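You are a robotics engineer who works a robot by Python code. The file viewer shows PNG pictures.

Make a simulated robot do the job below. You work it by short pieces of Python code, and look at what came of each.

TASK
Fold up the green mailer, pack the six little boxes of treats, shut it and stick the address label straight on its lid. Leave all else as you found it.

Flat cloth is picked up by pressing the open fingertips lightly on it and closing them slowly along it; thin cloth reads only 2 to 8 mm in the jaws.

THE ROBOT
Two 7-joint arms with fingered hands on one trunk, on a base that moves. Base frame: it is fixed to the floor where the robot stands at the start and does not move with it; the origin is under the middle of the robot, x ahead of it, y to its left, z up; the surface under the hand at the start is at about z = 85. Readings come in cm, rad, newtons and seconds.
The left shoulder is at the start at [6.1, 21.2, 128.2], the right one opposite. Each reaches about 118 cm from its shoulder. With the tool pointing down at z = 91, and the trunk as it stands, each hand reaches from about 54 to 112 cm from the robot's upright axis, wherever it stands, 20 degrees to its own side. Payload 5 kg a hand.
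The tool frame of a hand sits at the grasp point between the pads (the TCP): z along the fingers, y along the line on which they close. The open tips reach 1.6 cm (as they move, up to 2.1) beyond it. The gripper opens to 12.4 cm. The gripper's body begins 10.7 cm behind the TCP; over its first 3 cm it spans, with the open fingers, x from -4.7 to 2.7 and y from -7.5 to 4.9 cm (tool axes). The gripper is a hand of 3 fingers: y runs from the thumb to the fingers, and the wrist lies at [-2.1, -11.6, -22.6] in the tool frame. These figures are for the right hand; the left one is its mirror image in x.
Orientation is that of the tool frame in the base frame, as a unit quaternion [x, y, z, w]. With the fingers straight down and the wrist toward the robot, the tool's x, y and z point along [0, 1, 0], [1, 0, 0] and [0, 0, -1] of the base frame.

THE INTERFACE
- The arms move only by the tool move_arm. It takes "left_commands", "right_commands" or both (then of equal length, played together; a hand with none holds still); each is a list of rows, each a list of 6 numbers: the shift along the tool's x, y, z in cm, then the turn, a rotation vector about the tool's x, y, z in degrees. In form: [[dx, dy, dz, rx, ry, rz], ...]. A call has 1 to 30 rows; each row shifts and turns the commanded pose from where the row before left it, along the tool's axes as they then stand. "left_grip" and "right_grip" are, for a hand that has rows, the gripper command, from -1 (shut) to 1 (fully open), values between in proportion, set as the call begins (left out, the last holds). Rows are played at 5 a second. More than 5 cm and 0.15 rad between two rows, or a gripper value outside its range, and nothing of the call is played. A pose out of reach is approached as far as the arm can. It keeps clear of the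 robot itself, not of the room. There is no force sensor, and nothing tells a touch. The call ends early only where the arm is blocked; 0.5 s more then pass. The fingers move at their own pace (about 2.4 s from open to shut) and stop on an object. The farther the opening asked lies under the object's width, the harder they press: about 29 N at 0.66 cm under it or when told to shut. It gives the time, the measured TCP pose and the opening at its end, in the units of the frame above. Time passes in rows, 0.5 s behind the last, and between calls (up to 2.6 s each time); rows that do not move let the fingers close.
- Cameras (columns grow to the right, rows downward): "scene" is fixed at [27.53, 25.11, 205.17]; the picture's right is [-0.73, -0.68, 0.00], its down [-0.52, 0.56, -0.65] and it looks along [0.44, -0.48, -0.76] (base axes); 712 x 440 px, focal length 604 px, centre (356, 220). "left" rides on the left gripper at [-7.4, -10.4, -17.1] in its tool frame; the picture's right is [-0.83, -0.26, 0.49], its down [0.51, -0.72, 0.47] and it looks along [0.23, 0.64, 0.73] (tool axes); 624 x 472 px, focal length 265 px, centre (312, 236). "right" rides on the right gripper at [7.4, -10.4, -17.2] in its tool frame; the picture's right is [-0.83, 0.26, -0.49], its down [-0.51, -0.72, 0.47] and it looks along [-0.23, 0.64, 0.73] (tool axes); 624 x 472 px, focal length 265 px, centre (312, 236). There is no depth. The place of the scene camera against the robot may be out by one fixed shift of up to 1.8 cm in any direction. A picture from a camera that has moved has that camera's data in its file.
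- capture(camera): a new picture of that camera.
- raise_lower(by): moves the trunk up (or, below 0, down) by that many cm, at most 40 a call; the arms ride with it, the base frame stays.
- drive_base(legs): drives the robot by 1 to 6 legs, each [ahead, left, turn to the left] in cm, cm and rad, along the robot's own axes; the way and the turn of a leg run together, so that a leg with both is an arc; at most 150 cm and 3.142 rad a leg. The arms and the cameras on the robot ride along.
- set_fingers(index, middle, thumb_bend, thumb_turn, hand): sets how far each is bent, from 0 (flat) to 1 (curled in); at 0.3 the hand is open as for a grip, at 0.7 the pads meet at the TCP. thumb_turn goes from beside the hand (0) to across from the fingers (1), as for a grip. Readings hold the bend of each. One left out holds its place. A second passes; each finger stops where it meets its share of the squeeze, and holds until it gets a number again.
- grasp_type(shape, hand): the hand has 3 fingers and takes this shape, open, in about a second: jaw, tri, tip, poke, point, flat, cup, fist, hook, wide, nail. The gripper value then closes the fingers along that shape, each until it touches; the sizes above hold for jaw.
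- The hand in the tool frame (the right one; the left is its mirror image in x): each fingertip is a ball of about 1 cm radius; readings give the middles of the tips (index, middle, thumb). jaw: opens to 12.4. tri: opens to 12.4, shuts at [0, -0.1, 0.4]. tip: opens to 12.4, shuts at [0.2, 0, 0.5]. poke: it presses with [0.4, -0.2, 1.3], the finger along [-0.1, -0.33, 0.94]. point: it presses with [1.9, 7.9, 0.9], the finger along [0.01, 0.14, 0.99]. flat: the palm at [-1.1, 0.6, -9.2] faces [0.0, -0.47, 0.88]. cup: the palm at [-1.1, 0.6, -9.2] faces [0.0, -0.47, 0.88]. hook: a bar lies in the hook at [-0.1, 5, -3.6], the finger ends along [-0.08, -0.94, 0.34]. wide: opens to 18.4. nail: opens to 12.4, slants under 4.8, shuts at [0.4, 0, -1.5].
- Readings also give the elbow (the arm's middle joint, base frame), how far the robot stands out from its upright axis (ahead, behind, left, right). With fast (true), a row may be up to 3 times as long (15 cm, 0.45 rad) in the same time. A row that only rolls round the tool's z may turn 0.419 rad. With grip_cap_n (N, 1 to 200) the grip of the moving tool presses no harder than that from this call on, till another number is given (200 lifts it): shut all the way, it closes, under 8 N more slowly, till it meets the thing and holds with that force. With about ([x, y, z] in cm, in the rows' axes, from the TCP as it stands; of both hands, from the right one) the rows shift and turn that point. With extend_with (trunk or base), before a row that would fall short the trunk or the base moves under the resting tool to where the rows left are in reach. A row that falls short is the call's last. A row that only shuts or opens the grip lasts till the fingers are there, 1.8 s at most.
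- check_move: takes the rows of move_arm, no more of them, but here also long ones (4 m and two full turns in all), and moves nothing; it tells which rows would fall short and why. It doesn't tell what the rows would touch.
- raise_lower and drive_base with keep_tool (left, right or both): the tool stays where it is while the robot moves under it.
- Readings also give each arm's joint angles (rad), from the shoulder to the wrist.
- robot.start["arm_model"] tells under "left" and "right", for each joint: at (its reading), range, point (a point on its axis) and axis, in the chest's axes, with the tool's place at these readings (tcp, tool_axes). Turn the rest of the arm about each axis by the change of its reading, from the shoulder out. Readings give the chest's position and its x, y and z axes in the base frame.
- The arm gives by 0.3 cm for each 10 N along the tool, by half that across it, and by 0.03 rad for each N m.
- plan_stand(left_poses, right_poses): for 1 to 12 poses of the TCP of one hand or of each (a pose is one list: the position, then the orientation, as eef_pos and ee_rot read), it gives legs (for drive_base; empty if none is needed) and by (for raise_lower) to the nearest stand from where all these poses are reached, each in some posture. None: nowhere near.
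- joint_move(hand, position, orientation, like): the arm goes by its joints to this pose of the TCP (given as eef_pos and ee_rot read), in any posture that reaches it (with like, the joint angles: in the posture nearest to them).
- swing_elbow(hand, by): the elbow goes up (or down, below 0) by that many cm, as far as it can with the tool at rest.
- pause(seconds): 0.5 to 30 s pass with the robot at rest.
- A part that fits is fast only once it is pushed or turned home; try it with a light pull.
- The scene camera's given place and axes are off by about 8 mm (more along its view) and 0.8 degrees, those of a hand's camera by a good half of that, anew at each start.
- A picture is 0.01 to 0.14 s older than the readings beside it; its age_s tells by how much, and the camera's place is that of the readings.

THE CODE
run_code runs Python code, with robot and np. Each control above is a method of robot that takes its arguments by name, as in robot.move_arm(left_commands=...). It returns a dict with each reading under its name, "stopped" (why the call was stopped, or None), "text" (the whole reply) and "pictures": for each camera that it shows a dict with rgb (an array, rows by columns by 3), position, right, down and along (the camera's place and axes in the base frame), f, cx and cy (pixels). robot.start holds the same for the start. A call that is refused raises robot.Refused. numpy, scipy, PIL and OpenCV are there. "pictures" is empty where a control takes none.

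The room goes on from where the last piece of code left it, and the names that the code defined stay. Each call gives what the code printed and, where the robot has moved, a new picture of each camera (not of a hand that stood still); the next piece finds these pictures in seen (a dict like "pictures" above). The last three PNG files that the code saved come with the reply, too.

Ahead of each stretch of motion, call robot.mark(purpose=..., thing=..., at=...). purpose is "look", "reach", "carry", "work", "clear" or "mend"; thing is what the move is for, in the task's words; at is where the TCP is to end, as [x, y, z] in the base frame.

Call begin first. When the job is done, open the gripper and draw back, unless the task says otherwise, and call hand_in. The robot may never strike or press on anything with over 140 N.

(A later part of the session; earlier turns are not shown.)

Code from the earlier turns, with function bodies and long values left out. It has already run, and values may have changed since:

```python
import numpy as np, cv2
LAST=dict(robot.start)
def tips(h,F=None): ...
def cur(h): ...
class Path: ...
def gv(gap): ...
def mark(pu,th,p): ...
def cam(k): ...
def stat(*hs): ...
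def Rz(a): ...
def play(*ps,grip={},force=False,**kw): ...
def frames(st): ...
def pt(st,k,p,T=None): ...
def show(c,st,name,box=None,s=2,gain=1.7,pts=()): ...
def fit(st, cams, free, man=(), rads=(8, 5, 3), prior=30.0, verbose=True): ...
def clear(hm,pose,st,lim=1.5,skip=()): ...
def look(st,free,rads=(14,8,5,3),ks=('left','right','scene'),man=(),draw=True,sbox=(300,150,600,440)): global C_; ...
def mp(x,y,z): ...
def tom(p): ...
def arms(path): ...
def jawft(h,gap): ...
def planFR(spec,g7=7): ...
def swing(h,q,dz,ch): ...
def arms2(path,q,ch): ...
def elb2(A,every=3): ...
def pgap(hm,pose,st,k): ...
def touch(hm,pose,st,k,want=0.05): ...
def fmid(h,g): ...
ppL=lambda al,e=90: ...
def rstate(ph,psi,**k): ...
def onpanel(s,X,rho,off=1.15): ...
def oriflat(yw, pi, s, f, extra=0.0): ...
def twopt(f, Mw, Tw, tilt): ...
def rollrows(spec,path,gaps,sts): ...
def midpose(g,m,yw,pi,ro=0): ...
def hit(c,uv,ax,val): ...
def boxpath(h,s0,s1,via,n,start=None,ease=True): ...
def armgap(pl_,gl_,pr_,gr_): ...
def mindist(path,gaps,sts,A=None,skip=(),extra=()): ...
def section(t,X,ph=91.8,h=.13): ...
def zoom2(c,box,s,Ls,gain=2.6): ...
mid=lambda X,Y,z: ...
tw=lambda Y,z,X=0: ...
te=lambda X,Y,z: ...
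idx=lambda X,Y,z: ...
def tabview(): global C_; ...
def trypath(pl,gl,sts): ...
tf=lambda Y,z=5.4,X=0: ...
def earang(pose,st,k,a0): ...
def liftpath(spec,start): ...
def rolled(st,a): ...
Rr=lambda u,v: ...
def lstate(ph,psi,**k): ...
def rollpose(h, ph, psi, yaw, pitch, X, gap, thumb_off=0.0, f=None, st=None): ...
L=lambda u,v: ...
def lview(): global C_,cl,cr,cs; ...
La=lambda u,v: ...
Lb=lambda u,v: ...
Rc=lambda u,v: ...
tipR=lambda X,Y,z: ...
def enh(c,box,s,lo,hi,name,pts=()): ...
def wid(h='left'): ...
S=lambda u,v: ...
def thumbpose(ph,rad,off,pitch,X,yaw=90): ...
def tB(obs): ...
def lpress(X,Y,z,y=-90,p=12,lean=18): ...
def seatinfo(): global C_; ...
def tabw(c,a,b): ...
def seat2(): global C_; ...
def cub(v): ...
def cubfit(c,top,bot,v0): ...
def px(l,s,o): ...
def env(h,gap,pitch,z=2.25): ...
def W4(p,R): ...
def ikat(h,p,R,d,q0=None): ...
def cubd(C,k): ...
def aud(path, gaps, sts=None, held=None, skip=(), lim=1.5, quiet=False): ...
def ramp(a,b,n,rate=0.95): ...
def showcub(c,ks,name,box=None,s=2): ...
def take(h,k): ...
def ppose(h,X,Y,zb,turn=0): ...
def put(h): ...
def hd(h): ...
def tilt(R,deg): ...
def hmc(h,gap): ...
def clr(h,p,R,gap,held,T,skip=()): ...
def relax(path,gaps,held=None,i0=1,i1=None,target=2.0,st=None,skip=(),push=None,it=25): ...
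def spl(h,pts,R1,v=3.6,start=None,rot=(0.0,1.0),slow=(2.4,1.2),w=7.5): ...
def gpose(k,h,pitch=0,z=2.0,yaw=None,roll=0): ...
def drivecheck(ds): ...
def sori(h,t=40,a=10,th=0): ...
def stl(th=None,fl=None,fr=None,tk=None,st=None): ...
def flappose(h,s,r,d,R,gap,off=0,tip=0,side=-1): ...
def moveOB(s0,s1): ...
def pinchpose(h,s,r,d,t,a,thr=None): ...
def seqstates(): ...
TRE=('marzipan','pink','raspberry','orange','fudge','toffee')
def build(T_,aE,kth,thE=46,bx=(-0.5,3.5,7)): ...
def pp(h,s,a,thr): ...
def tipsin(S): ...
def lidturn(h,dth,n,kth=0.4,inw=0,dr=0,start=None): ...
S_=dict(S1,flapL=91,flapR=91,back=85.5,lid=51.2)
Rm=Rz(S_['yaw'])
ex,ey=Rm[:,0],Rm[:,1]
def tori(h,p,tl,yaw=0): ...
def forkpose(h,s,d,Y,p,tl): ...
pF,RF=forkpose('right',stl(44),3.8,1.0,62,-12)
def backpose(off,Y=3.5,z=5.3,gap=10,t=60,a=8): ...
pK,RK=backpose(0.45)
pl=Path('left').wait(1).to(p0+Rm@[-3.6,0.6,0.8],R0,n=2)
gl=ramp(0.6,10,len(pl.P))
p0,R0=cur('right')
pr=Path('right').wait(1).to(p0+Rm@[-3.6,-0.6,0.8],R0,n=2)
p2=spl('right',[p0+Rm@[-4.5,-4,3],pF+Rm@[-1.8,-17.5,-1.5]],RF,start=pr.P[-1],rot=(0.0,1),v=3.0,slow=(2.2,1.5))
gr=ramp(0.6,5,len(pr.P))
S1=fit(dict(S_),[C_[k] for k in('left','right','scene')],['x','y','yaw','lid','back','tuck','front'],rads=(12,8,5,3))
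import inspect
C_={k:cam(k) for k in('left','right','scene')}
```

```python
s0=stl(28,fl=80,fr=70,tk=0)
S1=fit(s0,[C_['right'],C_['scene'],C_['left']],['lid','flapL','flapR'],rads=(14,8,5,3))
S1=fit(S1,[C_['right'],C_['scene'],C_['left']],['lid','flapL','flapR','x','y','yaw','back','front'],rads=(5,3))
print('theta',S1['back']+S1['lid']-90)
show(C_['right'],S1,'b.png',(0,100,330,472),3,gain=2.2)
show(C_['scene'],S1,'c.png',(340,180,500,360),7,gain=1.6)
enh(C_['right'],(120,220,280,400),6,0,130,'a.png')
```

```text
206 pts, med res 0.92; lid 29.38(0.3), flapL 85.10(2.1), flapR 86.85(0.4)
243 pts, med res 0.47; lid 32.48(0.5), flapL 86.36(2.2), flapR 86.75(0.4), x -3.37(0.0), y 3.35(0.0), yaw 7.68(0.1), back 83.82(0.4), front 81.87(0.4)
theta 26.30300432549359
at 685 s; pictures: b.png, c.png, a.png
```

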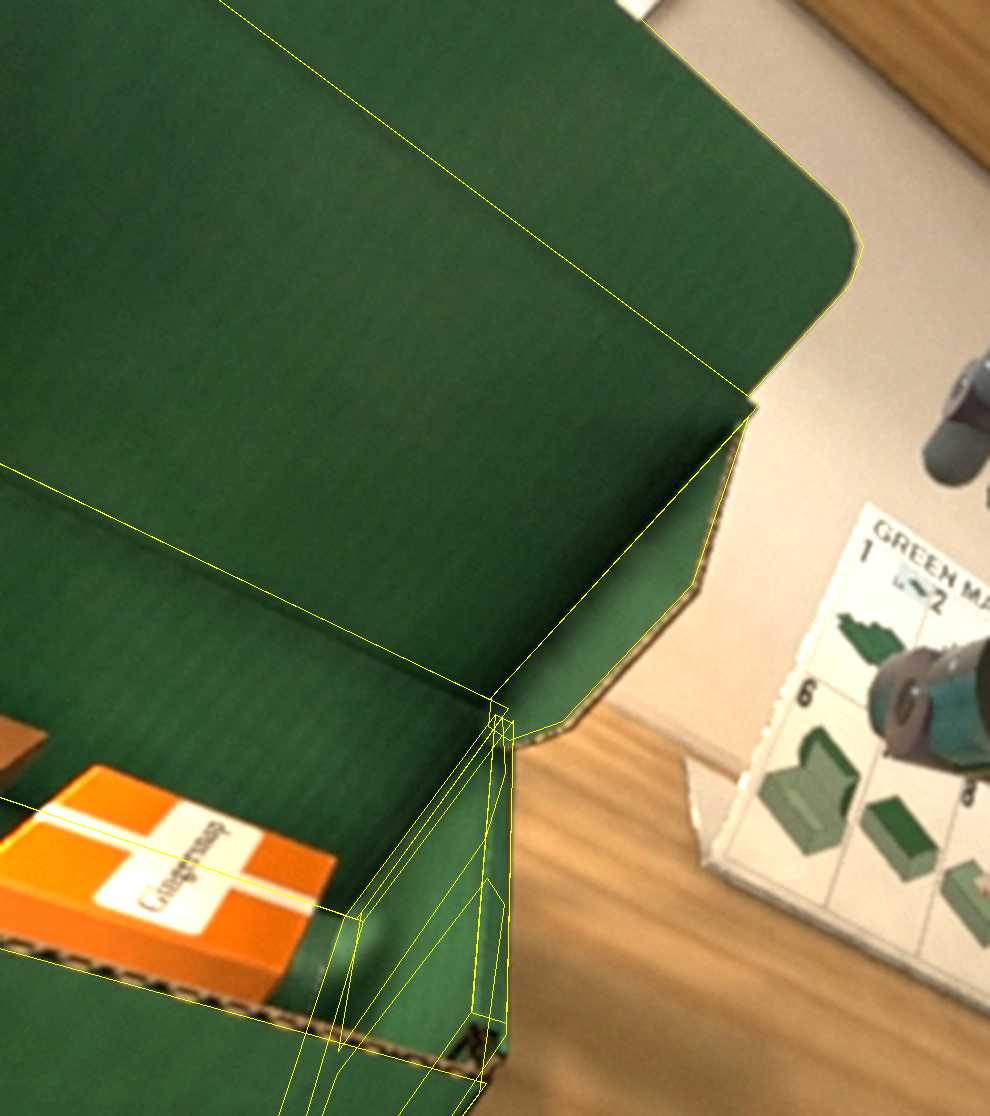

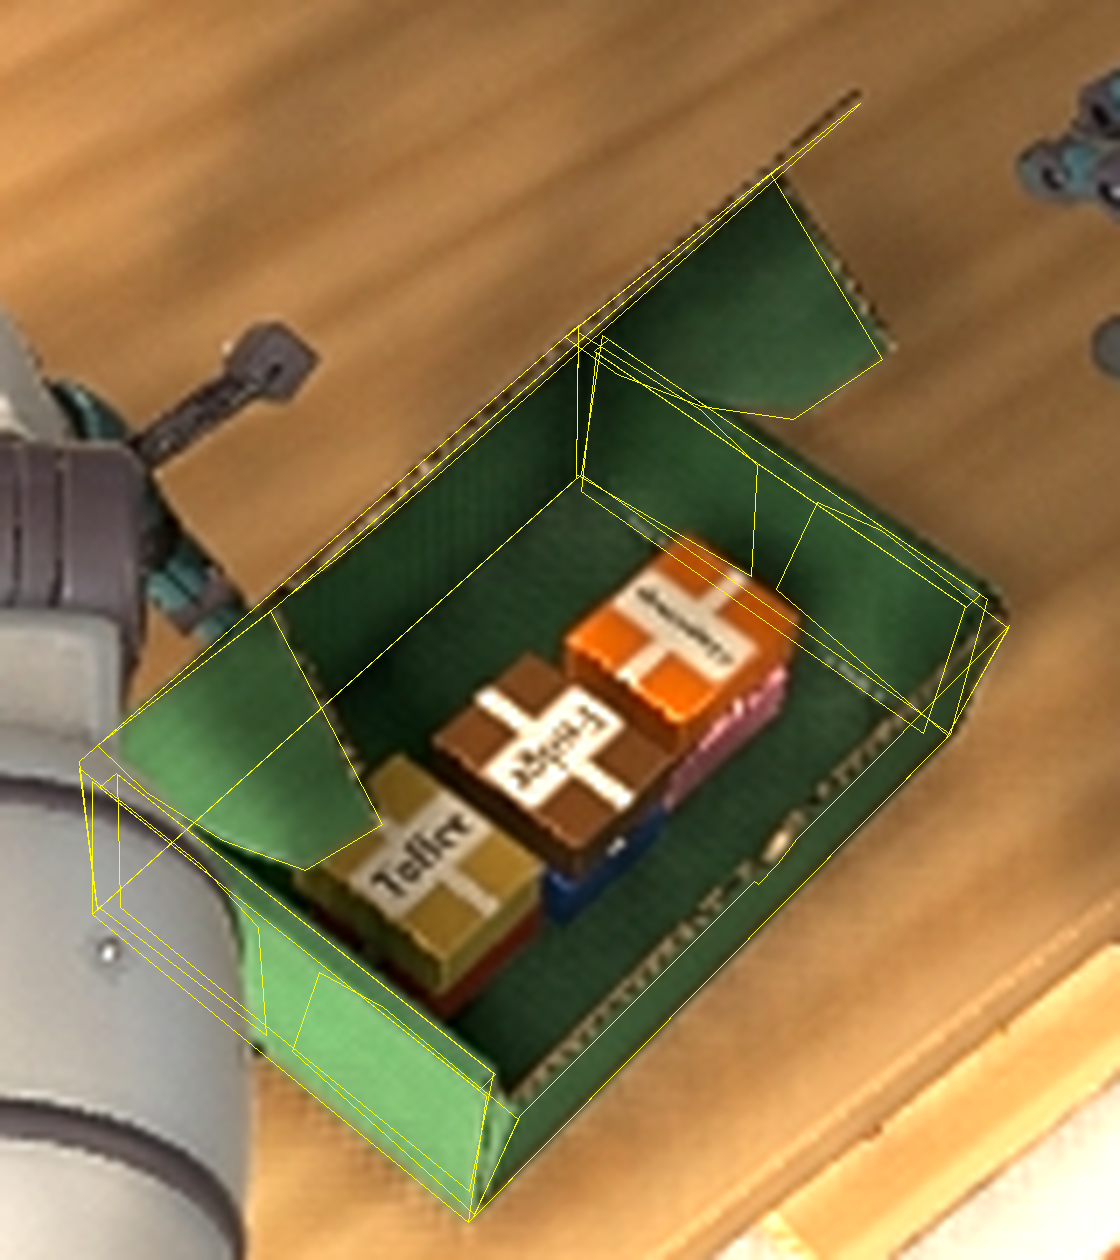

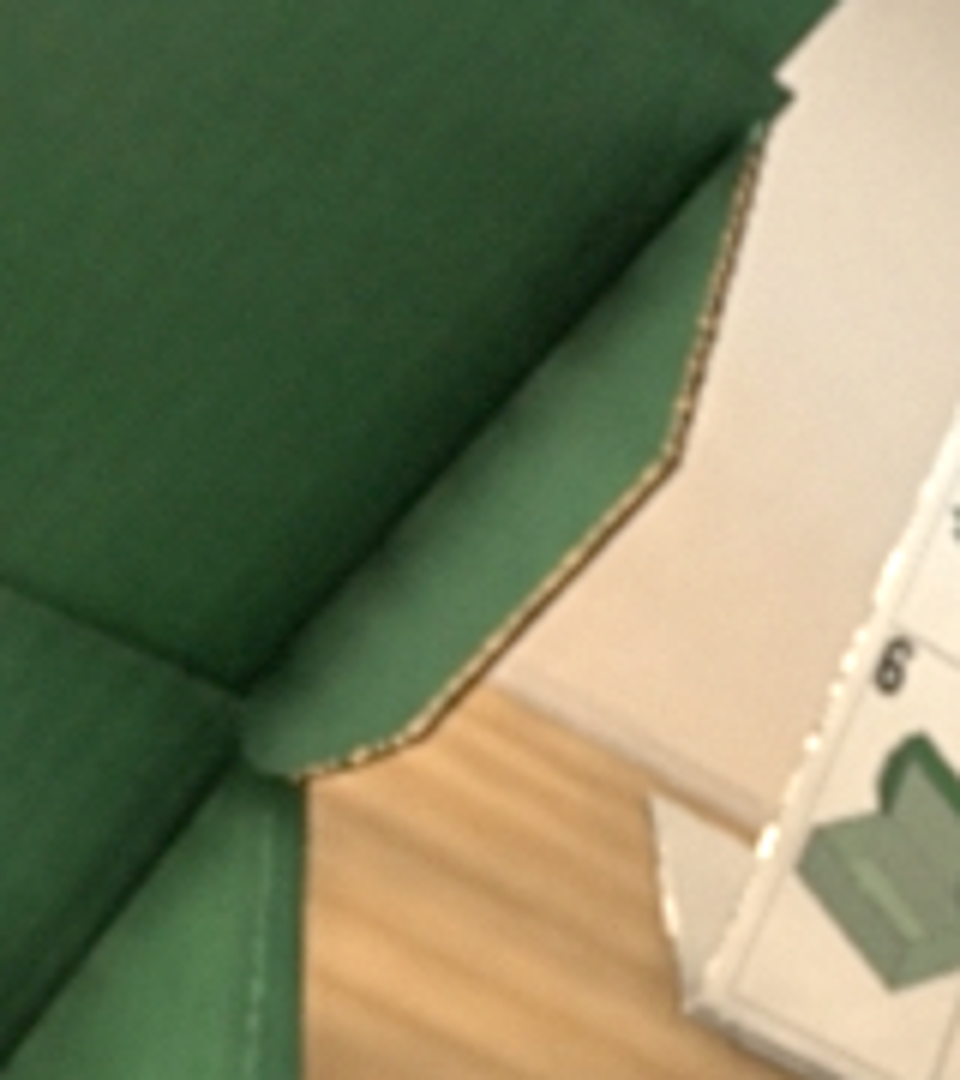

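```python
S_=dict(S1); Rm=Rz(S_['yaw']); ex=Rm[:,0].copy(); ey=Rm[:,1].copy()
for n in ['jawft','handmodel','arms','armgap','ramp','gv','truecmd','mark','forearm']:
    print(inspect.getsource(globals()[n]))
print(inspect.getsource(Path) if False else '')
print({k:v for k,v in LAST.items() if k!='text'})
```

```text
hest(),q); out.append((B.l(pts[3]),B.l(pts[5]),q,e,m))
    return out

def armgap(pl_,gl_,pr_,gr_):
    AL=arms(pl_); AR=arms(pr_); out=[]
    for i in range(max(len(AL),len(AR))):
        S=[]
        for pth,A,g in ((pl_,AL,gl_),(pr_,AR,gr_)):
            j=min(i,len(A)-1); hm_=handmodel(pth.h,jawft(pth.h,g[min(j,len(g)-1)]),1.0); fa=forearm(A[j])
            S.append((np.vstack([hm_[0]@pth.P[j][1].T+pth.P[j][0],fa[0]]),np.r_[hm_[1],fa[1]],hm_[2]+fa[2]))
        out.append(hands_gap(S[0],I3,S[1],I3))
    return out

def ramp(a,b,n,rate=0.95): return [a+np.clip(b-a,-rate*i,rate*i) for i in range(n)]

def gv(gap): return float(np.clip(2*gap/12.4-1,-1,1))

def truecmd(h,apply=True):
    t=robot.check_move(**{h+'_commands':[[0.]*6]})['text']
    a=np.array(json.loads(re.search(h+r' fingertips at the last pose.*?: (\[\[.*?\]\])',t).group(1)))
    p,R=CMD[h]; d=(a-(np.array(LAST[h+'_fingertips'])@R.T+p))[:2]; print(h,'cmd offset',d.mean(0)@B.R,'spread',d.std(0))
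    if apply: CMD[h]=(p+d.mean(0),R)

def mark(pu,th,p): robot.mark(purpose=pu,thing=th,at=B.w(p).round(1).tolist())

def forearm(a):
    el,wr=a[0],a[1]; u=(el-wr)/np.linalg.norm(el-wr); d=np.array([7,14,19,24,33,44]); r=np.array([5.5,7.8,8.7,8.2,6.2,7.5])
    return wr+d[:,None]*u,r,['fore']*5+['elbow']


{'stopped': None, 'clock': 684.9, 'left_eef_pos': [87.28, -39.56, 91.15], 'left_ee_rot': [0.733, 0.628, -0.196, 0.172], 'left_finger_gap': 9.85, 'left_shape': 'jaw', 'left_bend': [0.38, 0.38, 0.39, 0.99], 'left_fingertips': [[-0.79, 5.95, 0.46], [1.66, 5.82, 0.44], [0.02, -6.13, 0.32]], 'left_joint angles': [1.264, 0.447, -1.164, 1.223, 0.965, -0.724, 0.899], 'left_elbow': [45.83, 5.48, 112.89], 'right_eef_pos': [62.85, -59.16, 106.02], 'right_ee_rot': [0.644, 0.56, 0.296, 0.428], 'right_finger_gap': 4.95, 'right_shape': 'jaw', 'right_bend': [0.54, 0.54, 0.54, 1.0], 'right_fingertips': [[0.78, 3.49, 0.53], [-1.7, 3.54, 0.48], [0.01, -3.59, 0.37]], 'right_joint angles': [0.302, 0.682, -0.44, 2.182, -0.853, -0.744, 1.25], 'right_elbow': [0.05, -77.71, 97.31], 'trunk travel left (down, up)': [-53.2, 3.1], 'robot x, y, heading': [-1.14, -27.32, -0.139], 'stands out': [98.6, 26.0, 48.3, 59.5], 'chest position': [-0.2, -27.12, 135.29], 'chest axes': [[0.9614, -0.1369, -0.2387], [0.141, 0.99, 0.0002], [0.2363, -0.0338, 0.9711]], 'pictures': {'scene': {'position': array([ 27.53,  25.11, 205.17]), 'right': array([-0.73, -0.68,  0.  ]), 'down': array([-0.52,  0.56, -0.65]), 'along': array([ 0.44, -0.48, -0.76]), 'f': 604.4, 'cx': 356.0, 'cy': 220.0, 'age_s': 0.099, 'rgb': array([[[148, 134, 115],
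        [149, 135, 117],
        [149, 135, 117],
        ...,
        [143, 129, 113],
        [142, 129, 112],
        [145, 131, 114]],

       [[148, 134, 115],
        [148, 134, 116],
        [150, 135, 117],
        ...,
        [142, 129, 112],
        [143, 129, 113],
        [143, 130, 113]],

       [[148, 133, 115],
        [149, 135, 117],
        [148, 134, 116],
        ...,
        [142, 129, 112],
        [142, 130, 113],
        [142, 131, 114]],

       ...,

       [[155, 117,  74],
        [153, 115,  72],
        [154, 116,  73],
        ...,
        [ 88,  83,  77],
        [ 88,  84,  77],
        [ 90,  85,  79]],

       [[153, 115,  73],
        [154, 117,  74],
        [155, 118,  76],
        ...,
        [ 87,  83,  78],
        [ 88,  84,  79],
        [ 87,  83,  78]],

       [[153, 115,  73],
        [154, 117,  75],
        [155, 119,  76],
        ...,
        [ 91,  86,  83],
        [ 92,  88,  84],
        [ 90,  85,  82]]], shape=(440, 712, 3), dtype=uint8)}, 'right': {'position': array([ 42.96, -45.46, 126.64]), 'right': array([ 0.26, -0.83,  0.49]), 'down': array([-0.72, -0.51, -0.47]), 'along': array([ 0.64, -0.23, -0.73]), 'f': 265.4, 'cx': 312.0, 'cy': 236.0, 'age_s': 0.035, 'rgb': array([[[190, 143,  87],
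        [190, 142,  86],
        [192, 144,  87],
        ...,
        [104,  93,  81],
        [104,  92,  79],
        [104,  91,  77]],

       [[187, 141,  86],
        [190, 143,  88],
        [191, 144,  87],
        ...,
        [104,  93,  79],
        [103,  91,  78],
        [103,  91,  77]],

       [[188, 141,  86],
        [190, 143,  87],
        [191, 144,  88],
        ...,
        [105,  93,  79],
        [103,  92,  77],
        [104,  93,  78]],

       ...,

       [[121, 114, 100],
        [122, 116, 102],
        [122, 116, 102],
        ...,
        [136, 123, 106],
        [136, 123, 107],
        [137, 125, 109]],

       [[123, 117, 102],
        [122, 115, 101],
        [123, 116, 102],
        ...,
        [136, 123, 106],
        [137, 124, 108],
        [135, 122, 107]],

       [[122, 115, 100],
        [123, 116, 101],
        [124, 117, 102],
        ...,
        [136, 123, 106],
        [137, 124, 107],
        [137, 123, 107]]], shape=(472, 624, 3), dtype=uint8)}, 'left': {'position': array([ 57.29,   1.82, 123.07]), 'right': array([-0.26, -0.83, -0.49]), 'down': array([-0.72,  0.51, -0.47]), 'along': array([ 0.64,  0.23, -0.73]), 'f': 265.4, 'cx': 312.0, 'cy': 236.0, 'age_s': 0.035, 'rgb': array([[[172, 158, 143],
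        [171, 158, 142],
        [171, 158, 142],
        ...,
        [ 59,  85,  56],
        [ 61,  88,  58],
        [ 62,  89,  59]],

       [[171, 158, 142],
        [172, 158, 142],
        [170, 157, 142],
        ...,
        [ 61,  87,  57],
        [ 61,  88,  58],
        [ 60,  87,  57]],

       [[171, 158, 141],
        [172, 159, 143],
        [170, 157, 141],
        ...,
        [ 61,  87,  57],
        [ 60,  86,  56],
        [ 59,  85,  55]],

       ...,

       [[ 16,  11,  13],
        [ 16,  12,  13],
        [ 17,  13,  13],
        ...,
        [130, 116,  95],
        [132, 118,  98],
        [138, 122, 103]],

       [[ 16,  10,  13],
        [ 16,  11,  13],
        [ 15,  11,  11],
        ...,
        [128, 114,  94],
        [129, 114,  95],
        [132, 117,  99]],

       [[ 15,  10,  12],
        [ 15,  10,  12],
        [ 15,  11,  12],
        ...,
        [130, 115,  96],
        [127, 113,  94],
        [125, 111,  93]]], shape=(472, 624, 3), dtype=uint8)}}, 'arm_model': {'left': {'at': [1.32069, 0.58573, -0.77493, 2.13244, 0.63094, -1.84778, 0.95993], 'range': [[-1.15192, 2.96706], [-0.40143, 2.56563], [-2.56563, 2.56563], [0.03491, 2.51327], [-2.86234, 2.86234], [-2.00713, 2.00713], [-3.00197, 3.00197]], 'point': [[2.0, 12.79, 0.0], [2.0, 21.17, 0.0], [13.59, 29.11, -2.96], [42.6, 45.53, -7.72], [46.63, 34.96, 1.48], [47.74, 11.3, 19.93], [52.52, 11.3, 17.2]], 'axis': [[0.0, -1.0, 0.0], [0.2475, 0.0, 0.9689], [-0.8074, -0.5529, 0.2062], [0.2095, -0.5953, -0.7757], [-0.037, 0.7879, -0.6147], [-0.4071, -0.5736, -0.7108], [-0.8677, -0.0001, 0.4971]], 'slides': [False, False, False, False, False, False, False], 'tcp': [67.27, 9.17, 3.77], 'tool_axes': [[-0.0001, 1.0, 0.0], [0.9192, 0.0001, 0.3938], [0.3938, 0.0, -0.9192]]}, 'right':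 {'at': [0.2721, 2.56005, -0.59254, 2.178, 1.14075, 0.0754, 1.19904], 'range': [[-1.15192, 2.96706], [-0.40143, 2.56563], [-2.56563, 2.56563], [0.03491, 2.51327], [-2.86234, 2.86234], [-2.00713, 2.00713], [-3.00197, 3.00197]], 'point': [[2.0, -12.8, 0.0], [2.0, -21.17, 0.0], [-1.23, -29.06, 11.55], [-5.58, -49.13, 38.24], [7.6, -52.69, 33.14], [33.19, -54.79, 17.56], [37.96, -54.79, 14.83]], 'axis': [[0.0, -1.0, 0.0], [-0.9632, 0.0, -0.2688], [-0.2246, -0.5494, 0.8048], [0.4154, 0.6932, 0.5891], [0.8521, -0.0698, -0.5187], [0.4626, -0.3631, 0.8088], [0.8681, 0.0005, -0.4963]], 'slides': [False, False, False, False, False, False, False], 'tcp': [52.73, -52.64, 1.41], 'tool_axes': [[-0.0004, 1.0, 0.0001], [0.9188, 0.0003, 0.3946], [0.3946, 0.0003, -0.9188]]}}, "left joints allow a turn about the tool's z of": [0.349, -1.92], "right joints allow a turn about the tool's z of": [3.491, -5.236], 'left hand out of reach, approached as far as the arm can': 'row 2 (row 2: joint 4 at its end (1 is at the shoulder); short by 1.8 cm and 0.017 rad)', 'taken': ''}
at 685 s; pictures: none, as the robot has not moved
```

```python
_jawft0=globals().get('_jawft0',jawft)
def jawft(h,gap):
    if np.ndim(gap)==0: return _jawft0(h,gap)
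    return np.array([_jawft0(h,g)[i] for i,g in enumerate(gap)])
h='right'; D=5.0; YY=2.0; TL=-12
p0,R0=forkpose(h,S_,D,YY,38,TL)
pe=forkpose(h,S_,D,-13.5,44,TL)[0]
P1=spl(h,[pe+np.array([-0.8,-0.5,-0.3]),forkpose(h,S_,D,-8,40,TL)[0],p0],R0,rot=(0,0.6))
aud(P1,[4.95],lim=1.8)
print(np.array([tom(p) for p,R in P1.P]).round(1))
def foldseq(start,n=12,th1=33,tk1=92,p0=38,p1=90):
    P=Path(h,start); sts=[S_]; th0=S_['back']+S_['lid']-90
    for i in range(1,n+1):
        u=i/n; s=stl(th0+(th1-th0)*min(1,u*1.3),tk=tk1*u,fl=88,fr=88); ph=s['back']+s['lid']-90+s['tuck']
        p=p0+(p1-p0)*min(1,1.25*u-0.25*u**3); P.P.append(forkpose(h,s,D,YY,p,TL)); sts.append(s)
    return P,sts
P2,st2=foldseq(P1.P[-1])
P12=Path(h); P12.P=P1.P+P2.P[1:]
aud(P12,[4.95]*len(P1.P)+[0.3],[S_]*len(P1.P)+st2[1:],lim=1.0)
A=arms(P12); print([ (a[2].round(2).tolist(),a[0].round(0).tolist()) for a in A[len(P1.P)-1::3]])
pl=Path('left'); pl.to(*backpose(0.3)); print(np.round([g[0] if isinstance(g,tuple) else g for g in armgap(pl,[9.85],P12,[4.95])],1))
```

```text
right n 9 margin 0.31 min|q6| 0.75 q [ 0.9  0.4 -0.8  2.1 -0.3 -1.4  0.7] el [-45. -29.  15.] step 3.2 6.2
[[ -7.1 -16.4  20.9]
 [ -5.3 -16.4  22.8]
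 [ -3.1 -15.7  25.1]
 [ -1.4 -13.7  26.7]
 [ -0.9 -10.5  27. ]
 [ -0.5  -7.3  27. ]
 [ -0.3  -4.1  27. ]
 [ -0.3  -1.2  27. ]
 [ -0.4   0.8  27. ]
 [ -0.5   2.1  27. ]]
  10    tuck/middleT -0.0
  11    tuck/middleT 0.0
  12    tuck/middleT 0.0
  13    tuck/indexT 0.0
  14    tuck/indexT 0.0
  15    tuck/indexT -0.0
  16    tuck/indexT -0.0
  17    tuck/indexT -0.1
  18    tuck/indexT -0.1
  19    tuck/indexT -0.2
  20    tuck/indexT -0.3
  21    tuck/indexT -0.3
right n 21 margin 0.31 min|q6| 0.75 q [ 0.6  0.5 -1.   1.8 -1.8 -1.1  1.9] el [-57. -31.   8.] step 3.2 6.2
[([0.87, 0.41, -0.79, 2.14, -0.27, -1.42, 0.73], [-45.0, -29.0, 15.0]), ([0.71, 0.47, -0.85, 2.17, -0.66, -1.2, 0.96], [-51.0, -32.0, 12.0]), ([0.58, 0.48, -0.88, 2.1, -1.12, -1.04, 1.29], [-56.0, -32.0, 9.0]), ([0.54, 0.48, -0.92, 1.95, -1.52, -1.04, 1.65], [-58.0, -32.0, 8.0]), ([0.57, 0.46, -0.97, 1.8, -1.75, -1.13, 1.88], [-57.0, -31.0, 8.0])]
[22.2 20.5 19.2 17.  13.8 10.6  7.5  5.   3.5  2.6  3.1  3.6  4.1  4.6
  5.2  5.7  6.1  6.5  6.9  7.1  7.1  7.1]
at 685 s; pictures: none, as the robot has not moved
```

```python
print(armgap(pl,[9.85],P12,[4.95])[8:11])
def facepose(s,d,Y,p,tl,ft,off=1.12,yaw=0):
    R=tori('right',p,tl,yaw); return pt(s,'tuck',(32+d,Y,-off))-R@ft,R
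def tk_local(s,q,k='tuck'):
    T=frames(s)[k]; return (q-T[1])@T[0]-([32,0,0] if k=='tuck' else [16.05,0,0])
G3=(11.0,0.45,11.0); ft=jawft('right',G3); print(ft)
pE,RE=P2.P[-1]; sE=st2[-1]
print('tips in tuck',tk_local(sE,ft@RE.T+pE).round(2))
def lowerseq(start,s0,ft,n=12,th1=72,tk1=100,p0=90,p1=30):
    P=Path('right',start); sts=[s0]; th0=s0['back']+s0['lid']-90; tk0=s0['tuck']; l=tk_local(s0,start[0]+start[1]@ft[1]); lag0=th0+tk0-p0
    for i in range(1,n+1):
        u=i/n; th=th0+(th1-th0)*u; tk=tk0+(tk1-tk0)*min(1,2*u); s=stl(th,tk=tk,fl=89,fr=89,st=s0); p=p0+(p1-p0)*u; lag=th+tk-p
        P.P.append(facepose(s,l[0]-np.radians(lag-lag0),l[1],p,TL,ft[1])); sts.append(s)
    return P,sts
P4,st4=lowerseq(P2.P[-1],sE,ft)
for (p,R),s in zip(P4.P,st4): print(round(s['back']+s['lid']-90),tk_local(s,p+R@ft[1]).round(2),tk_local(s,p+R@ft[0],'lid').round(2),tom(pt(s,'tuck',(39.1,0))).round(1))
PA=Path('right'); PA.P=P12.P+P4.P[1:]
n0=len(P12.P)
aud(PA,[4.95]*len(P1.P)+[0.3]*(len(P2.P)-2)+[G3],[S_]*len(P1.P)+st2[1:]+st4[1:],lim=1.0,skip=())
print(np.round([g[0] for g in armgap(pl,[9.85],PA,[4.95]*(n0-1)+[G3])],1))
```

```text
[(3.5, 'cam', 'indexT'), (2.6, 'cam', 'indexT'), (3.1, 'cam', 'indexT')]
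[[ 0.92  6.41  0.38]
 [-1.6   1.23  0.5 ]
 [ 0.06 -6.48  0.27]]
tips in tuck [[ 1.18  2.9  -5.15]
 [ 4.49  0.42 -1.14]
 [ 8.81  2.09  5.24]]
33 [ 4.49  0.42 -1.14] [21.06  2.9   1.36] [-5.5 -0.  17.3]
36 [ 4.32  0.42 -1.12] [20.45  2.9   0.65] [-5.9  0.  16.3]
40 [ 4.16  0.42 -1.12] [19.78  2.9   0.02] [-6.2 -0.  15.3]
43 [ 3.99  0.42 -1.12] [19.07  2.9  -0.52] [-6.5  0.  14.3]
46 [ 3.82  0.42 -1.12] [18.31  2.9  -0.97] [-6.7 -0.  13.3]
49 [ 3.65  0.42 -1.12] [17.52  2.9  -1.32] [-6.9 -0.  12.3]
52 [ 3.49  0.42 -1.12] [16.72  2.9  -1.57] [-6.9 -0.  11.4]
56 [ 3.34  0.42 -1.12] [15.99  2.9  -1.69] [-7.1 -0.  10.5]
59 [ 3.2   0.42 -1.12] [15.28  2.9  -1.71] [-7.2 -0.   9.5]
62 [ 3.05  0.42 -1.12] [14.59  2.9  -1.63] [-7.3 -0.   8.6]
66 [ 2.91  0.42 -1.12] [13.94  2.9  -1.44] [-7.3  0.   7.7]
69 [ 2.77  0.42 -1.12] [13.35  2.9  -1.16] [-7.3  0.   6.8]
72 [ 2.62  0.42 -1.12] [12.82  2.9  -0.8 ] [-7.2 -0.   5.9]
  10    tuck/middleT -0.0
  11    tuck/middleT 0.0
  12    tuck/middleT 0.0
  13    tuck/indexT 0.0
  14    tuck/indexT 0.0
  15    tuck/indexT -0.0
  16    tuck/indexT -0.0
  17    tuck/indexT -0.1
  18    tuck/indexT -0.1
  19    tuck/indexT -0.2
  20    tuck/indexT -0.3
  21    tuck/middleT 0.0
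  22    tuck/middleT 0.0
  23    tuck/middleT 0.0
  24    tuck/middleT 0.0
  25    tuck/middleT 0.0 front/thumbT 0.7
  26    front/thumbT -0.1 tuck/middleT 0.0 lid/indexT 0.9
  27    front/thumbT -0.2 tuck/middleT 0.0 lid/indexT 0.6
  28    tuck/middleT 0.0 front/thumbT 0.5 lid/indexT 0.6
  29    tuck/middleT 0.0 lid/indexT 0.6
  30    tuck/middleT 0.0 lid/indexT 0.5
  31    tuck/middleT -0.0 lid/indexT 0.3
  32    tuck/middleT 0.0 lid/indexT 0.0
  33    lid/indexT -0.3 tuck/middle2 -0.2
right n 33 margin 0.31 min|q6| 0.75 q [ 0.6  0.5 -0.8  2.2 -0.4 -1.3  0.8] el [-56. -31.   9.] step 3.2 6.2
[22.2 20.5 19.2 17.  13.8 10.6  7.5  5.   3.5  2.6  3.1  3.6  4.1  4.6
  5.2  5.7  6.1  6.5  6.9  7.1  7.1  6.6  6.7  6.8  7.   7.2  7.6  8.
  8.5  9.   9.4  9.8 10.3 10.5]
at 685 s; pictures: none, as the robot has not moved
```

```python
YY=1.0
p0,R0=forkpose(h,S_,D,YY,38,TL)
P1=spl(h,[pe+np.array([-0.8,-0.5,-0.3]),forkpose(h,S_,D,-8,40,TL)[0],p0],R0,rot=(0,0.6))
P2,st2=foldseq(P1.P[-1]); P12=Path(h); P12.P=P1.P+P2.P[1:]; n0=len(P12.P); sE=st2[-1]
def lowerseq(start,s0,ft,fi,n=13,th1=72,tk1=97,p0=90,p1=36,k=1.55):
    P=Path('right',start); sts=[s0]; th0=s0['back']+s0['lid']-90; tk0=s0['tuck']; l=tk_local(s0,start[0]+start[1]@ft[fi]); lag0=th0+tk0-p0
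    for i in range(1,n+1):
        u=i/n; th=th0+(th1-th0)*(0.6*u+0.4*u*u); tk=tk0+(tk1-tk0)*min(1,2*u); s=stl(th,tk=tk,fl=89,fr=89,st=s0); w=1-(1-u)**k; p=p0+(p1-p0)*w; lag=th+tk-p
        P.P.append(facepose(s,l[0]-np.radians(lag-lag0),l[1],p,TL,ft[fi])); sts.append(s)
    return P,sts
for fi,G3 in ((0,(1.0,10.5,7.5)),(1,(10.5,0.45,7.5))):
    ft=jawft('right',G3); P4,st4=lowerseq(P2.P[-1],sE,ft,fi)
    for (p,R),s in list(zip(P4.P,st4))[::2]+[(P4.P[-1],st4[-1])]: print(round(s['back']+s['lid']-90),tk_local(s,p+R@ft[fi]).round(2),tk_local(s,p+R@ft[1-fi],'lid').round(2),tom(pt(s,'tuck',(39.1,0))).round(1))
    aud(P4,[G3],st4,lim=1.2)
```

```text
33 [ 3.93  1.77 -1.08] [21.16 -0.56  1.81] [-5.5 -0.  17.3]
37 [ 3.62  1.77 -1.12] [20.33 -0.56  0.41] [-6.  -0.  16.1]
42 [ 3.32  1.77 -1.12] [19.24 -0.56 -0.7 ] [-6.5 -0.  14.7]
47 [ 3.03  1.77 -1.12] [18.01 -0.56 -1.47] [-6.9  0.  13.1]
53 [ 2.76  1.77 -1.12] [16.82 -0.56 -1.9 ] [-7.3  0.  11.3]
60 [ 2.53  1.77 -1.12] [15.71 -0.56 -2.03] [-7.6 -0.   9.3]
68 [ 2.31  1.77 -1.12] [14.78 -0.56 -1.91] [-7.6 -0.   7.1]
72 [ 2.22  1.77 -1.12] [14.41 -0.56 -1.81] [-7.5 -0.   5.9]
  0    tuck/indexT -0.0
  1    tuck/indexT 0.0
  2    tuck/indexT 0.0
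  3    tuck/indexT 0.0
  4    tuck/indexT 0.0
  5    tuck/indexT 0.0
  6    tuck/indexT 0.0
  7    tuck/indexT -0.0 lid/middleT 1.1
  8    tuck/indexT -0.0 lid/middleT 1.0
  9    tuck/indexT 0.0 lid/middleT 0.9
  10    tuck/indexT 0.0 lid/middleT 0.9
  11    tuck/indexT 0.0 lid/index2 0.8
  12    tuck/indexT -0.0 lid/index2 0.5
  13    tuck/indexT 0.0 lid/index2 0.3
right n 13 margin 0.33 min|q6| 0.42 q [ 0.3  0.2 -0.5  2.2 -0.5 -1.   0.5] el [-69. -19.   2.] step 1.1 6.3
33 [ 4.49 -0.58 -1.14] [20.85  1.89  1.49] [-5.5 -0.  17.3]
37 [ 4.18 -0.58 -1.12] [19.72  1.89  0.22] [-6.  -0.  16.1]
42 [ 3.88 -0.58 -1.12] [18.42  1.89 -0.7 ] [-6.5 -0.  14.7]
47 [ 3.58 -0.58 -1.12] [17.06  1.89 -1.25] [-6.9  0.  13.1]
53 [ 3.32 -0.58 -1.12] [15.81  1.89 -1.45] [-7.3  0.  11.3]
60 [ 3.08 -0.58 -1.12] [14.71  1.89 -1.35] [-7.6 -0.   9.3]
68 [ 2.87 -0.58 -1.12] [13.82  1.89 -1.04] [-7.6 -0.   7.1]
72 [ 2.78 -0.58 -1.12] [13.48  1.89 -0.86] [-7.5 -0.   5.9]
  0    tuck/middleT 0.0
  1    tuck/middleT 0.0
  2    tuck/middleT 0.0
  3    tuck/middleT 0.0
  4    tuck/middleT 0.0
  5    tuck/middleT 0.0 lid/indexT 0.9
  6    tuck/middleT 0.0 lid/indexT 0.6
  7    tuck/middleT -0.0 lid/indexT 0.4
  8    tuck/middleT 0.0 lid/indexT 0.3
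  9    tuck/middleT 0.0 lid/indexT 0.3
  10    tuck/middleT 0.0 lid/indexT 0.2
  11    tuck/middleT 0.0 lid/indexT 0.1
  12    lid/indexT -0.1 tuck/middleT -0.0
  13    lid/indexT -0.3 tuck/middleT 0.0
right n 13 margin 0.34 min|q6| 0.42 q [ 0.3  0.2 -0.5  2.2 -0.5 -1.   0.5] el [-69. -19.   2.] step 1.1 6.3
at 685 s; pictures: none, as the robot has not moved
```

```python
G3=(12.0,0.45,7.5); ft=jawft('right',G3); P4,st4=lowerseq(P2.P[-1],sE,ft,1,p1=36)
def pressseq(start,s0,ft,n=7,th1=90,p0=36,p1=-4,tk1=86):
    P=Path('right',start); sts=[s0]; th0=s0['back']+s0['lid']-90; l=tk_local(s0,start[0]+start[1]@ft[0],'lid')
    for i in range(1,n+1):
        u=i/n; th=th0+(th1-th0)*u**1.6; s=stl(th,tk=s0['tuck']+(tk1-s0['tuck'])*min(1,2*u),st=s0); p=p0+(p1-p0)*u; R=tori('right',p,TL)
        r=l[0]-np.radians((th-p)-(th0-p0))*0.0
        P.P.append((pt(s,'lid',(16.05+r,l[1],-1.12))-R@ft[0],R)); sts.append(s)
    return P,sts
print(tk_local(st4[-1],P4.P[-1][0]+P4.P[-1][1]@ft[0],'lid'))
P5,st5=pressseq(P4.P[-1],st4[-1],ft)
PA=Path('right'); PA.P=P12.P+P4.P[1:]+P5.P[1:]
GA=[4.95]*len(P1.P)+[0.3]*(len(P2.P)-2)+[G3]
aud(PA,GA,[S_]*len(P1.P)+st2[1:]+st4[1:]+st5[1:],lim=1.0)
print([tom(p+R@ft[1]).round(1).tolist() for p,R in P5.P])
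print(np.round([g[0] for g in armgap(pl,[9.85],PA,GA)],1))
```

```text
[13.06  1.91 -1.46]
  9    tuck/middleT -0.0
  10    tuck/middleT 0.0
  11    tuck/middleT 0.0
  12    tuck/indexT 0.0
  13    tuck/indexT 0.0
  14    tuck/indexT -0.0
  15    tuck/indexT -0.0
  16    tuck/indexT -0.1
  17    tuck/indexT -0.1
  18    tuck/indexT -0.2
  19    tuck/indexT -0.3
  20    tuck/middleT 0.0
  21    tuck/middleT 0.0
  22    tuck/middleT 0.0
  23    tuck/middleT 0.0
  24    tuck/middleT 0.0
  25    tuck/middleT 0.0
  26    tuck/middleT 0.0
  27    tuck/middleT -0.0
  28    tuck/middleT 0.0
  29    tuck/middleT 0.0
  30    tuck/middleT 0.0 lid/indexT 0.9
  31    tuck/middleT 0.0 lid/middle2 0.7
  32    tuck/middleT -0.0 lid/middle2 0.5
  33    tuck/middleT 0.0 lid/middle2 0.2
  34    lid/indexT -0.0 tuck/middle2 0.3
  35    lid/indexT -0.0 tuck/middle2 0.4
  36    lid/indexT -0.0 tuck/middle2 0.6
  37    lid/indexT -0.0 tuck/middle3 1.0
  38    lid/indexT -0.0
  39    lid/indexT 0.0
  40  m0.18  lid/indexT 0.0
right n 40 margin 0.18 min|q6| 0.75 q [ 0.8  0.3 -0.7  2.1  0.1 -1.8  0.5] el [-48. -26.  11.] step 3.5 6.9
[[-7.8, -0.6, 10.4], [-8.3, -0.6, 10.4], [-8.6, -0.6, 10.5], [-9.0, -0.6, 10.6], [-9.2, -0.6, 10.6], [-9.5, -0.6, 10.4], [-9.6, -0.6, 10.2], [-9.7, -0.6, 9.9]]
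[22.2 20.4 18.9 16.2 12.7  9.3  6.2  4.3  3.3  4.3  4.8  5.4  5.9  6.4
  6.9  7.4  7.8  8.2  8.3  8.4  7.   6.6  6.4  6.3  6.3  6.4  6.7  7.2
  7.7  8.3  8.9  9.6 10.4 11.2 11.2 11.  11.  11.  11.  10.7 10.2]
at 685 s; pictures: none, as the robot has not moved
```

```python
pl=Path('left'); pl.to(*backpose(0.3),n=3); print(pl.P[0][0],pl.P[-1][0])
aud(pl,[9.85],lim=1.0); aud(P1,[4.95],lim=1.5)
mark('reach','mailer tuck flap',P1.P[-1][0])
play(pl,P1)
stat()
S1=look(S_,['lid','flapR','x','y','yaw','back'],rads=(5,3))
print(tk_local(S1,tips('right')).round(2))
```

```text
[13.06  8.97  5.94] [12.24  8.33  5.42]
  0    lid/thumb2 0.8 back/thumb2 0.8
  1    lid/thumb2 0.5 back/thumb2 0.5
  2    lid/thumb2 0.2 back/thumb2 0.2
  3    back/thumb2 -0.1 lid/thumb2 -0.1
left n 3 margin 0.85 min|q6| 0.73 q [ 1.3  0.5 -1.2  1.3  0.9 -0.7  0.9] el [-35.  48.  27.] step 0.4 0.1
right n 8 margin 0.31 min|q6| 0.75 q [ 0.9  0.4 -0.8  2.1 -0.3 -1.4  0.7] el [-45. -30.  15.] step 3.5 6.9
left tcp [12.37  8.37  5.43] dev [0.13 0.04 0.01] rot dev [-0.34 -0.25 -0.19] gap 10.02 [0.38, 0.38, 0.38, 0.98]
   tips [[18.31, 7.41, 5.46], [18.2, 9.53, 4.24], [6.24, 8.22, 5.12]] elbow [-35.  48.  27.] q [ 1.25  0.45 -1.17  1.25  0.94 -0.72  0.93]
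right tcp [-3.91  4.5  26.83] dev [ 0.13  0.15 -0.21] rot dev [-0.24 -0.2  -0.09] gap 4.95 [0.54, 0.54, 0.54, 1.0]
   tips [[-0.86, 5.57, 28.45], [-0.85, 3.14, 28.93], [-6.47, 4.08, 24.33]] elbow [-45. -30.  15.] q [ 0.86  0.42 -0.78  2.14 -0.27 -1.41  0.73]
175 pts, med res 0.29; lid 33.47(0.4), flapR 84.93(1.1), x -3.47(0.0), y 3.25(0.0), yaw 8.00(0.1), back 83.16(0.4)
[[ 5.15  1.94 -3.66]
 [ 5.73 -0.48 -3.59]
 [ 4.05  1.24  3.34]]
at 687 s; pictures: scene, right, left, a.png, b.png, c.png
```

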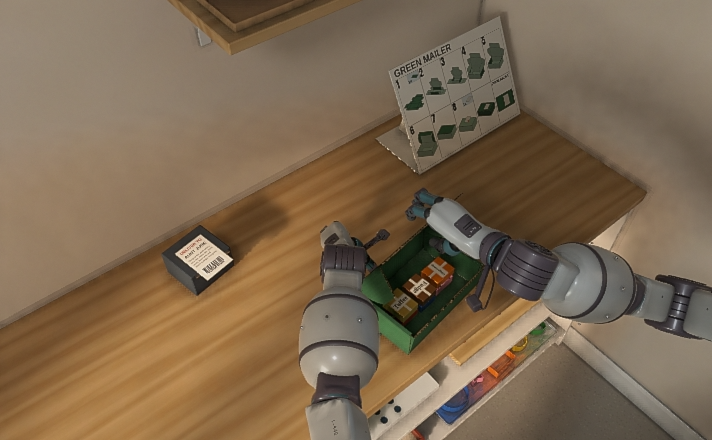

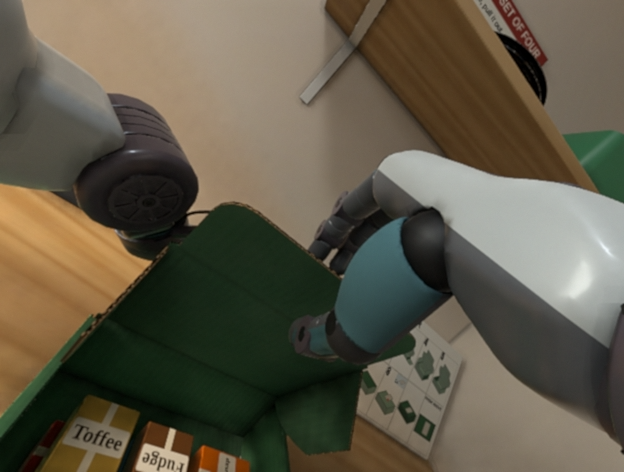

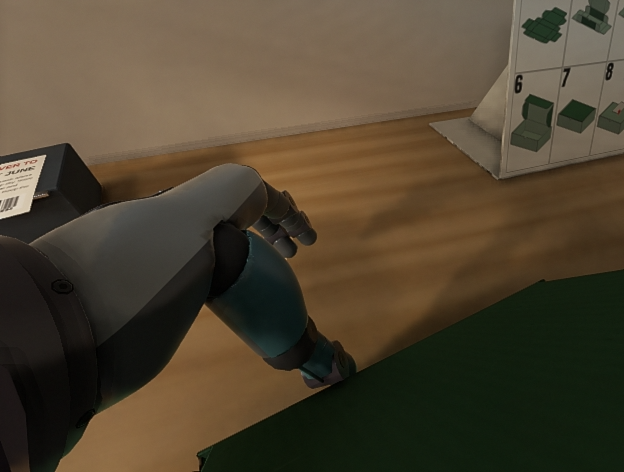

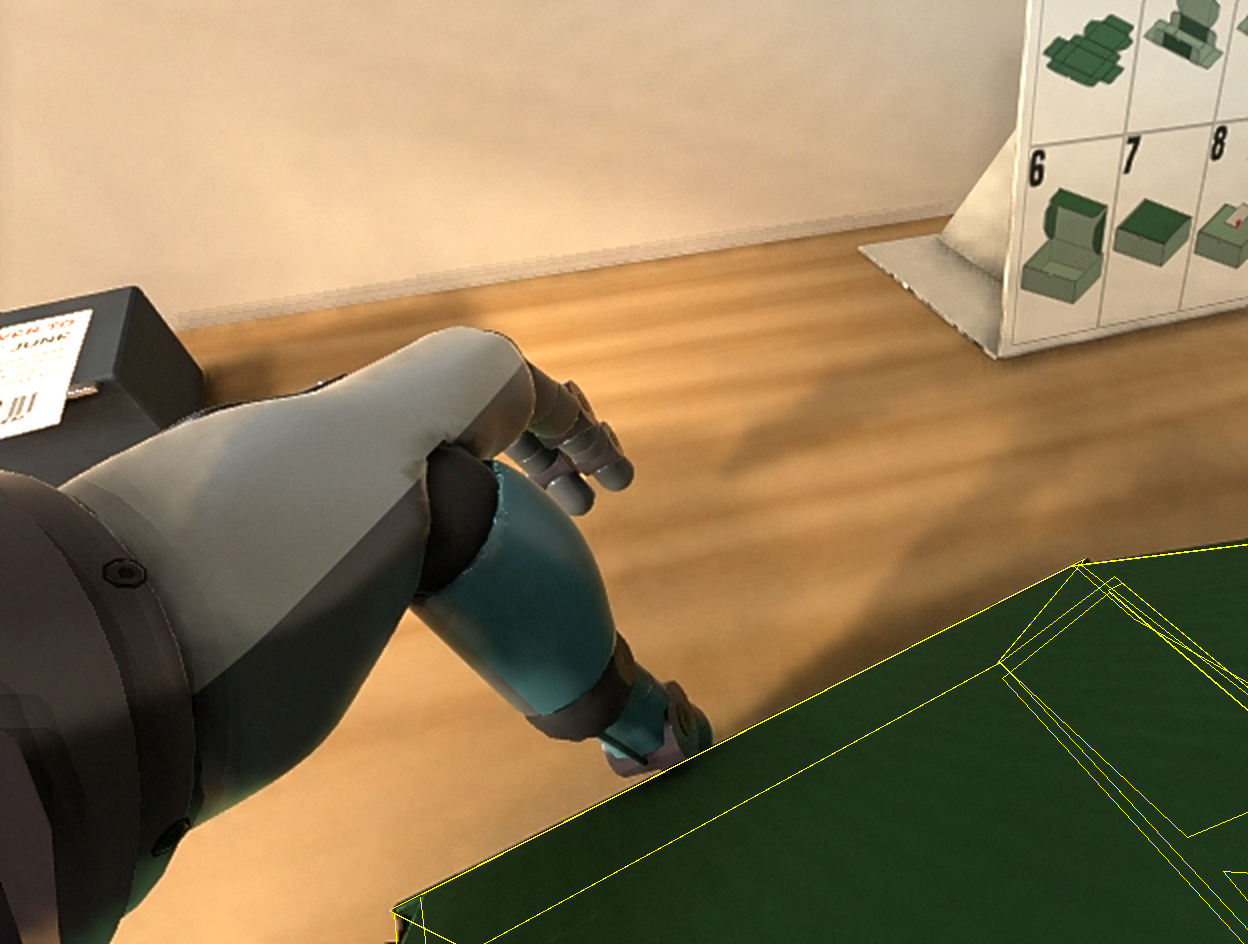

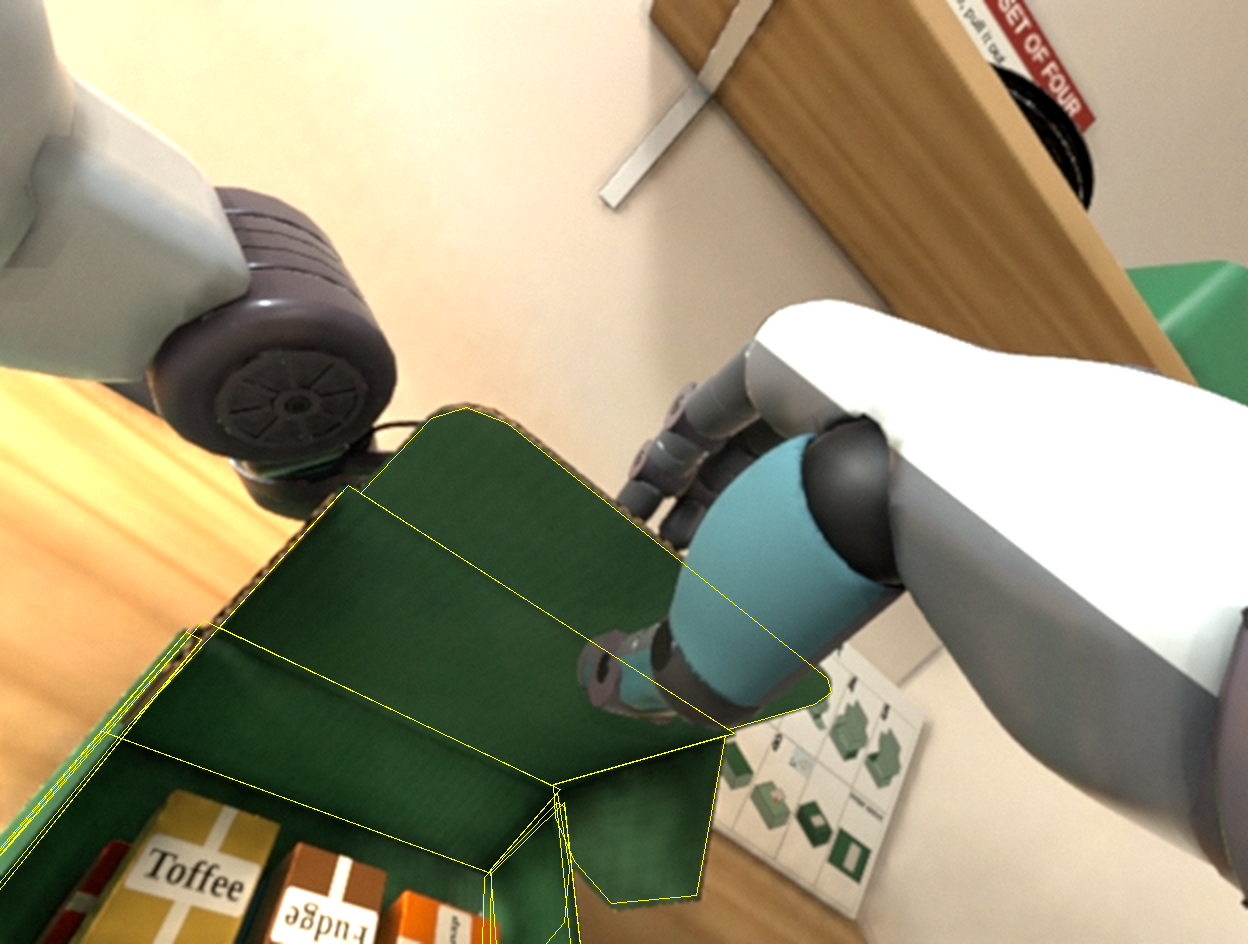

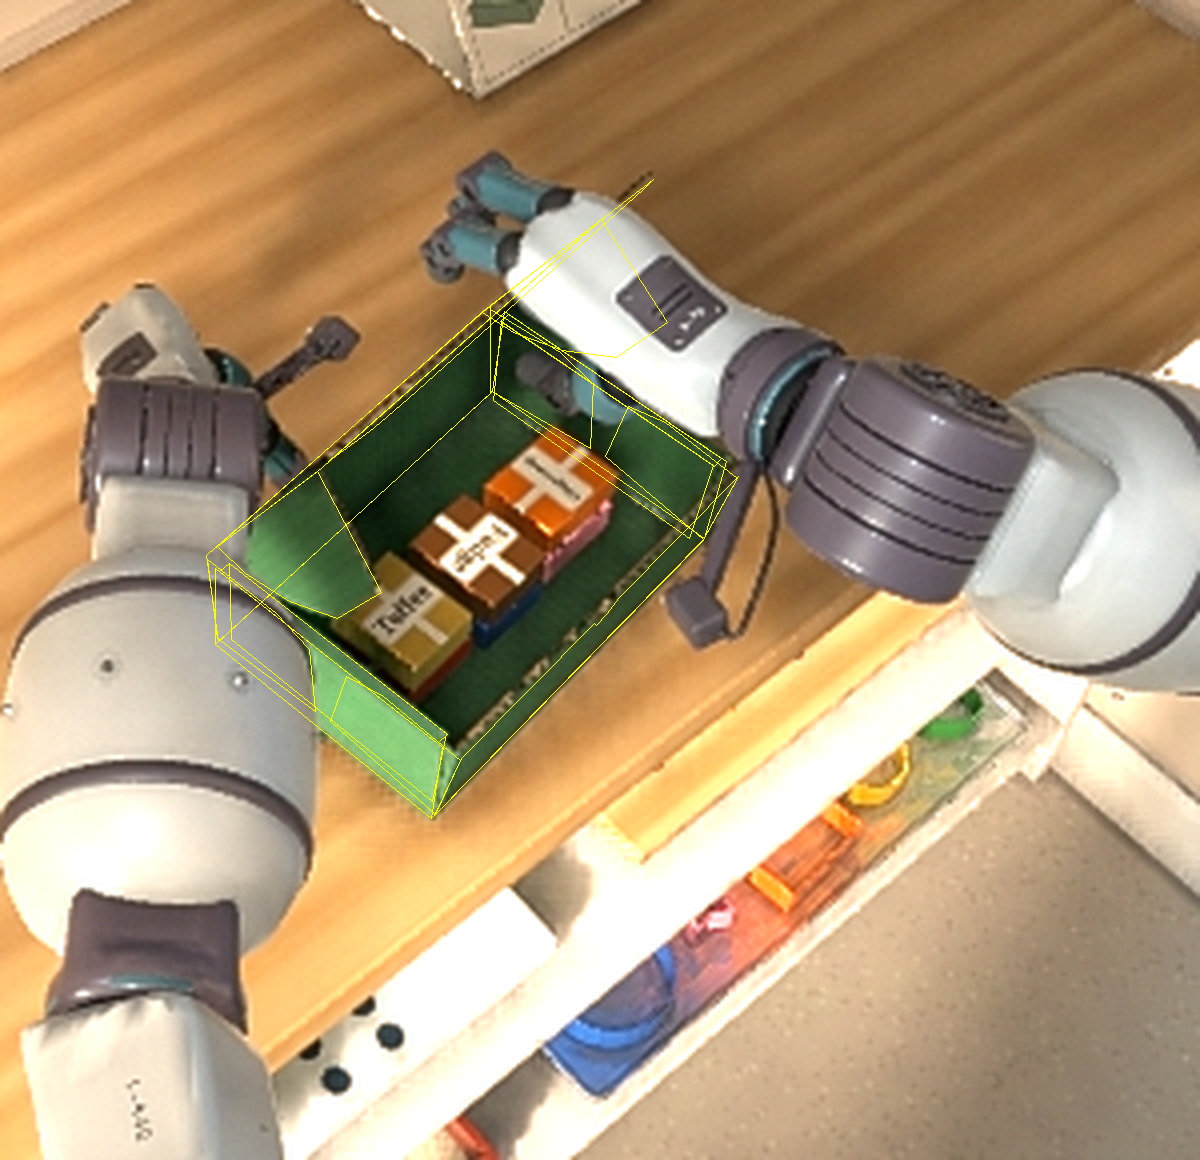

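```python
for k in('x','y','yaw','back','lid'): S_[k]=0.5*(S_[k]+S1[k])
Rm=Rz(S_['yaw']); ex=Rm[:,0].copy(); ey=Rm[:,1].copy()
P2,st2=foldseq(cur('right'))
Pa=Path('right'); Pa.wait(1); Pa.P+=P2.P[1:8]
mark('work','mailer tuck flap',P2.P[-1][0])
play(Pa,grip={'right':-1},grip_cap_n=9)
stat()
S1=look(st2[7],['lid','tuck','x','y','yaw','back'],rads=(10,5,3))
print('theta',S1['back']+S1['lid']-90, st2[7]['tuck']); print(tk_local(S1,tips('right')).round(2))
```

```text
left tcp [12.3   8.32  5.66] dev [ 0.06 -0.01  0.24] rot dev [-0.25 -0.18 -0.29] gap 9.87 [0.38, 0.38, 0.39, 0.99]
   tips [[18.24, 7.35, 5.68], [18.14, 9.47, 4.46], [6.56, 8.28, 5.28]] elbow [-35.  48.  27.] q [ 1.25  0.45 -1.16  1.24  0.95 -0.73  0.92]
right tcp [-8.69  3.56 22.7 ] dev [-0.54 -0.18  0.6 ] rot dev [ 0.1  -0.24  0.02] gap 0.0 [0.68, 0.69, 0.69, 1.0]
   tips [[-7.88, 4.4, 23.24], [-7.98, 1.93, 23.72], [-8.75, 3.28, 21.71]] elbow [-59. -33.   9.] q [ 0.54  0.5  -0.86  2.07 -1.26 -1.    1.41]
152 pts, med res 0.50; lid 36.03(0.6), tuck 67.89(2.6), x -3.29(0.1), y 3.24(0.0), yaw 9.02(0.1), back 83.40(0.4)
theta 29.432727112494575 53.66666666666667
[[ 5.35  1.87 -2.1 ]
 [ 5.76 -0.56 -2.64]
 [ 6.57  0.89 -0.71]]
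at 690 s; pictures: scene, right, a.png, b.png, c.png
```

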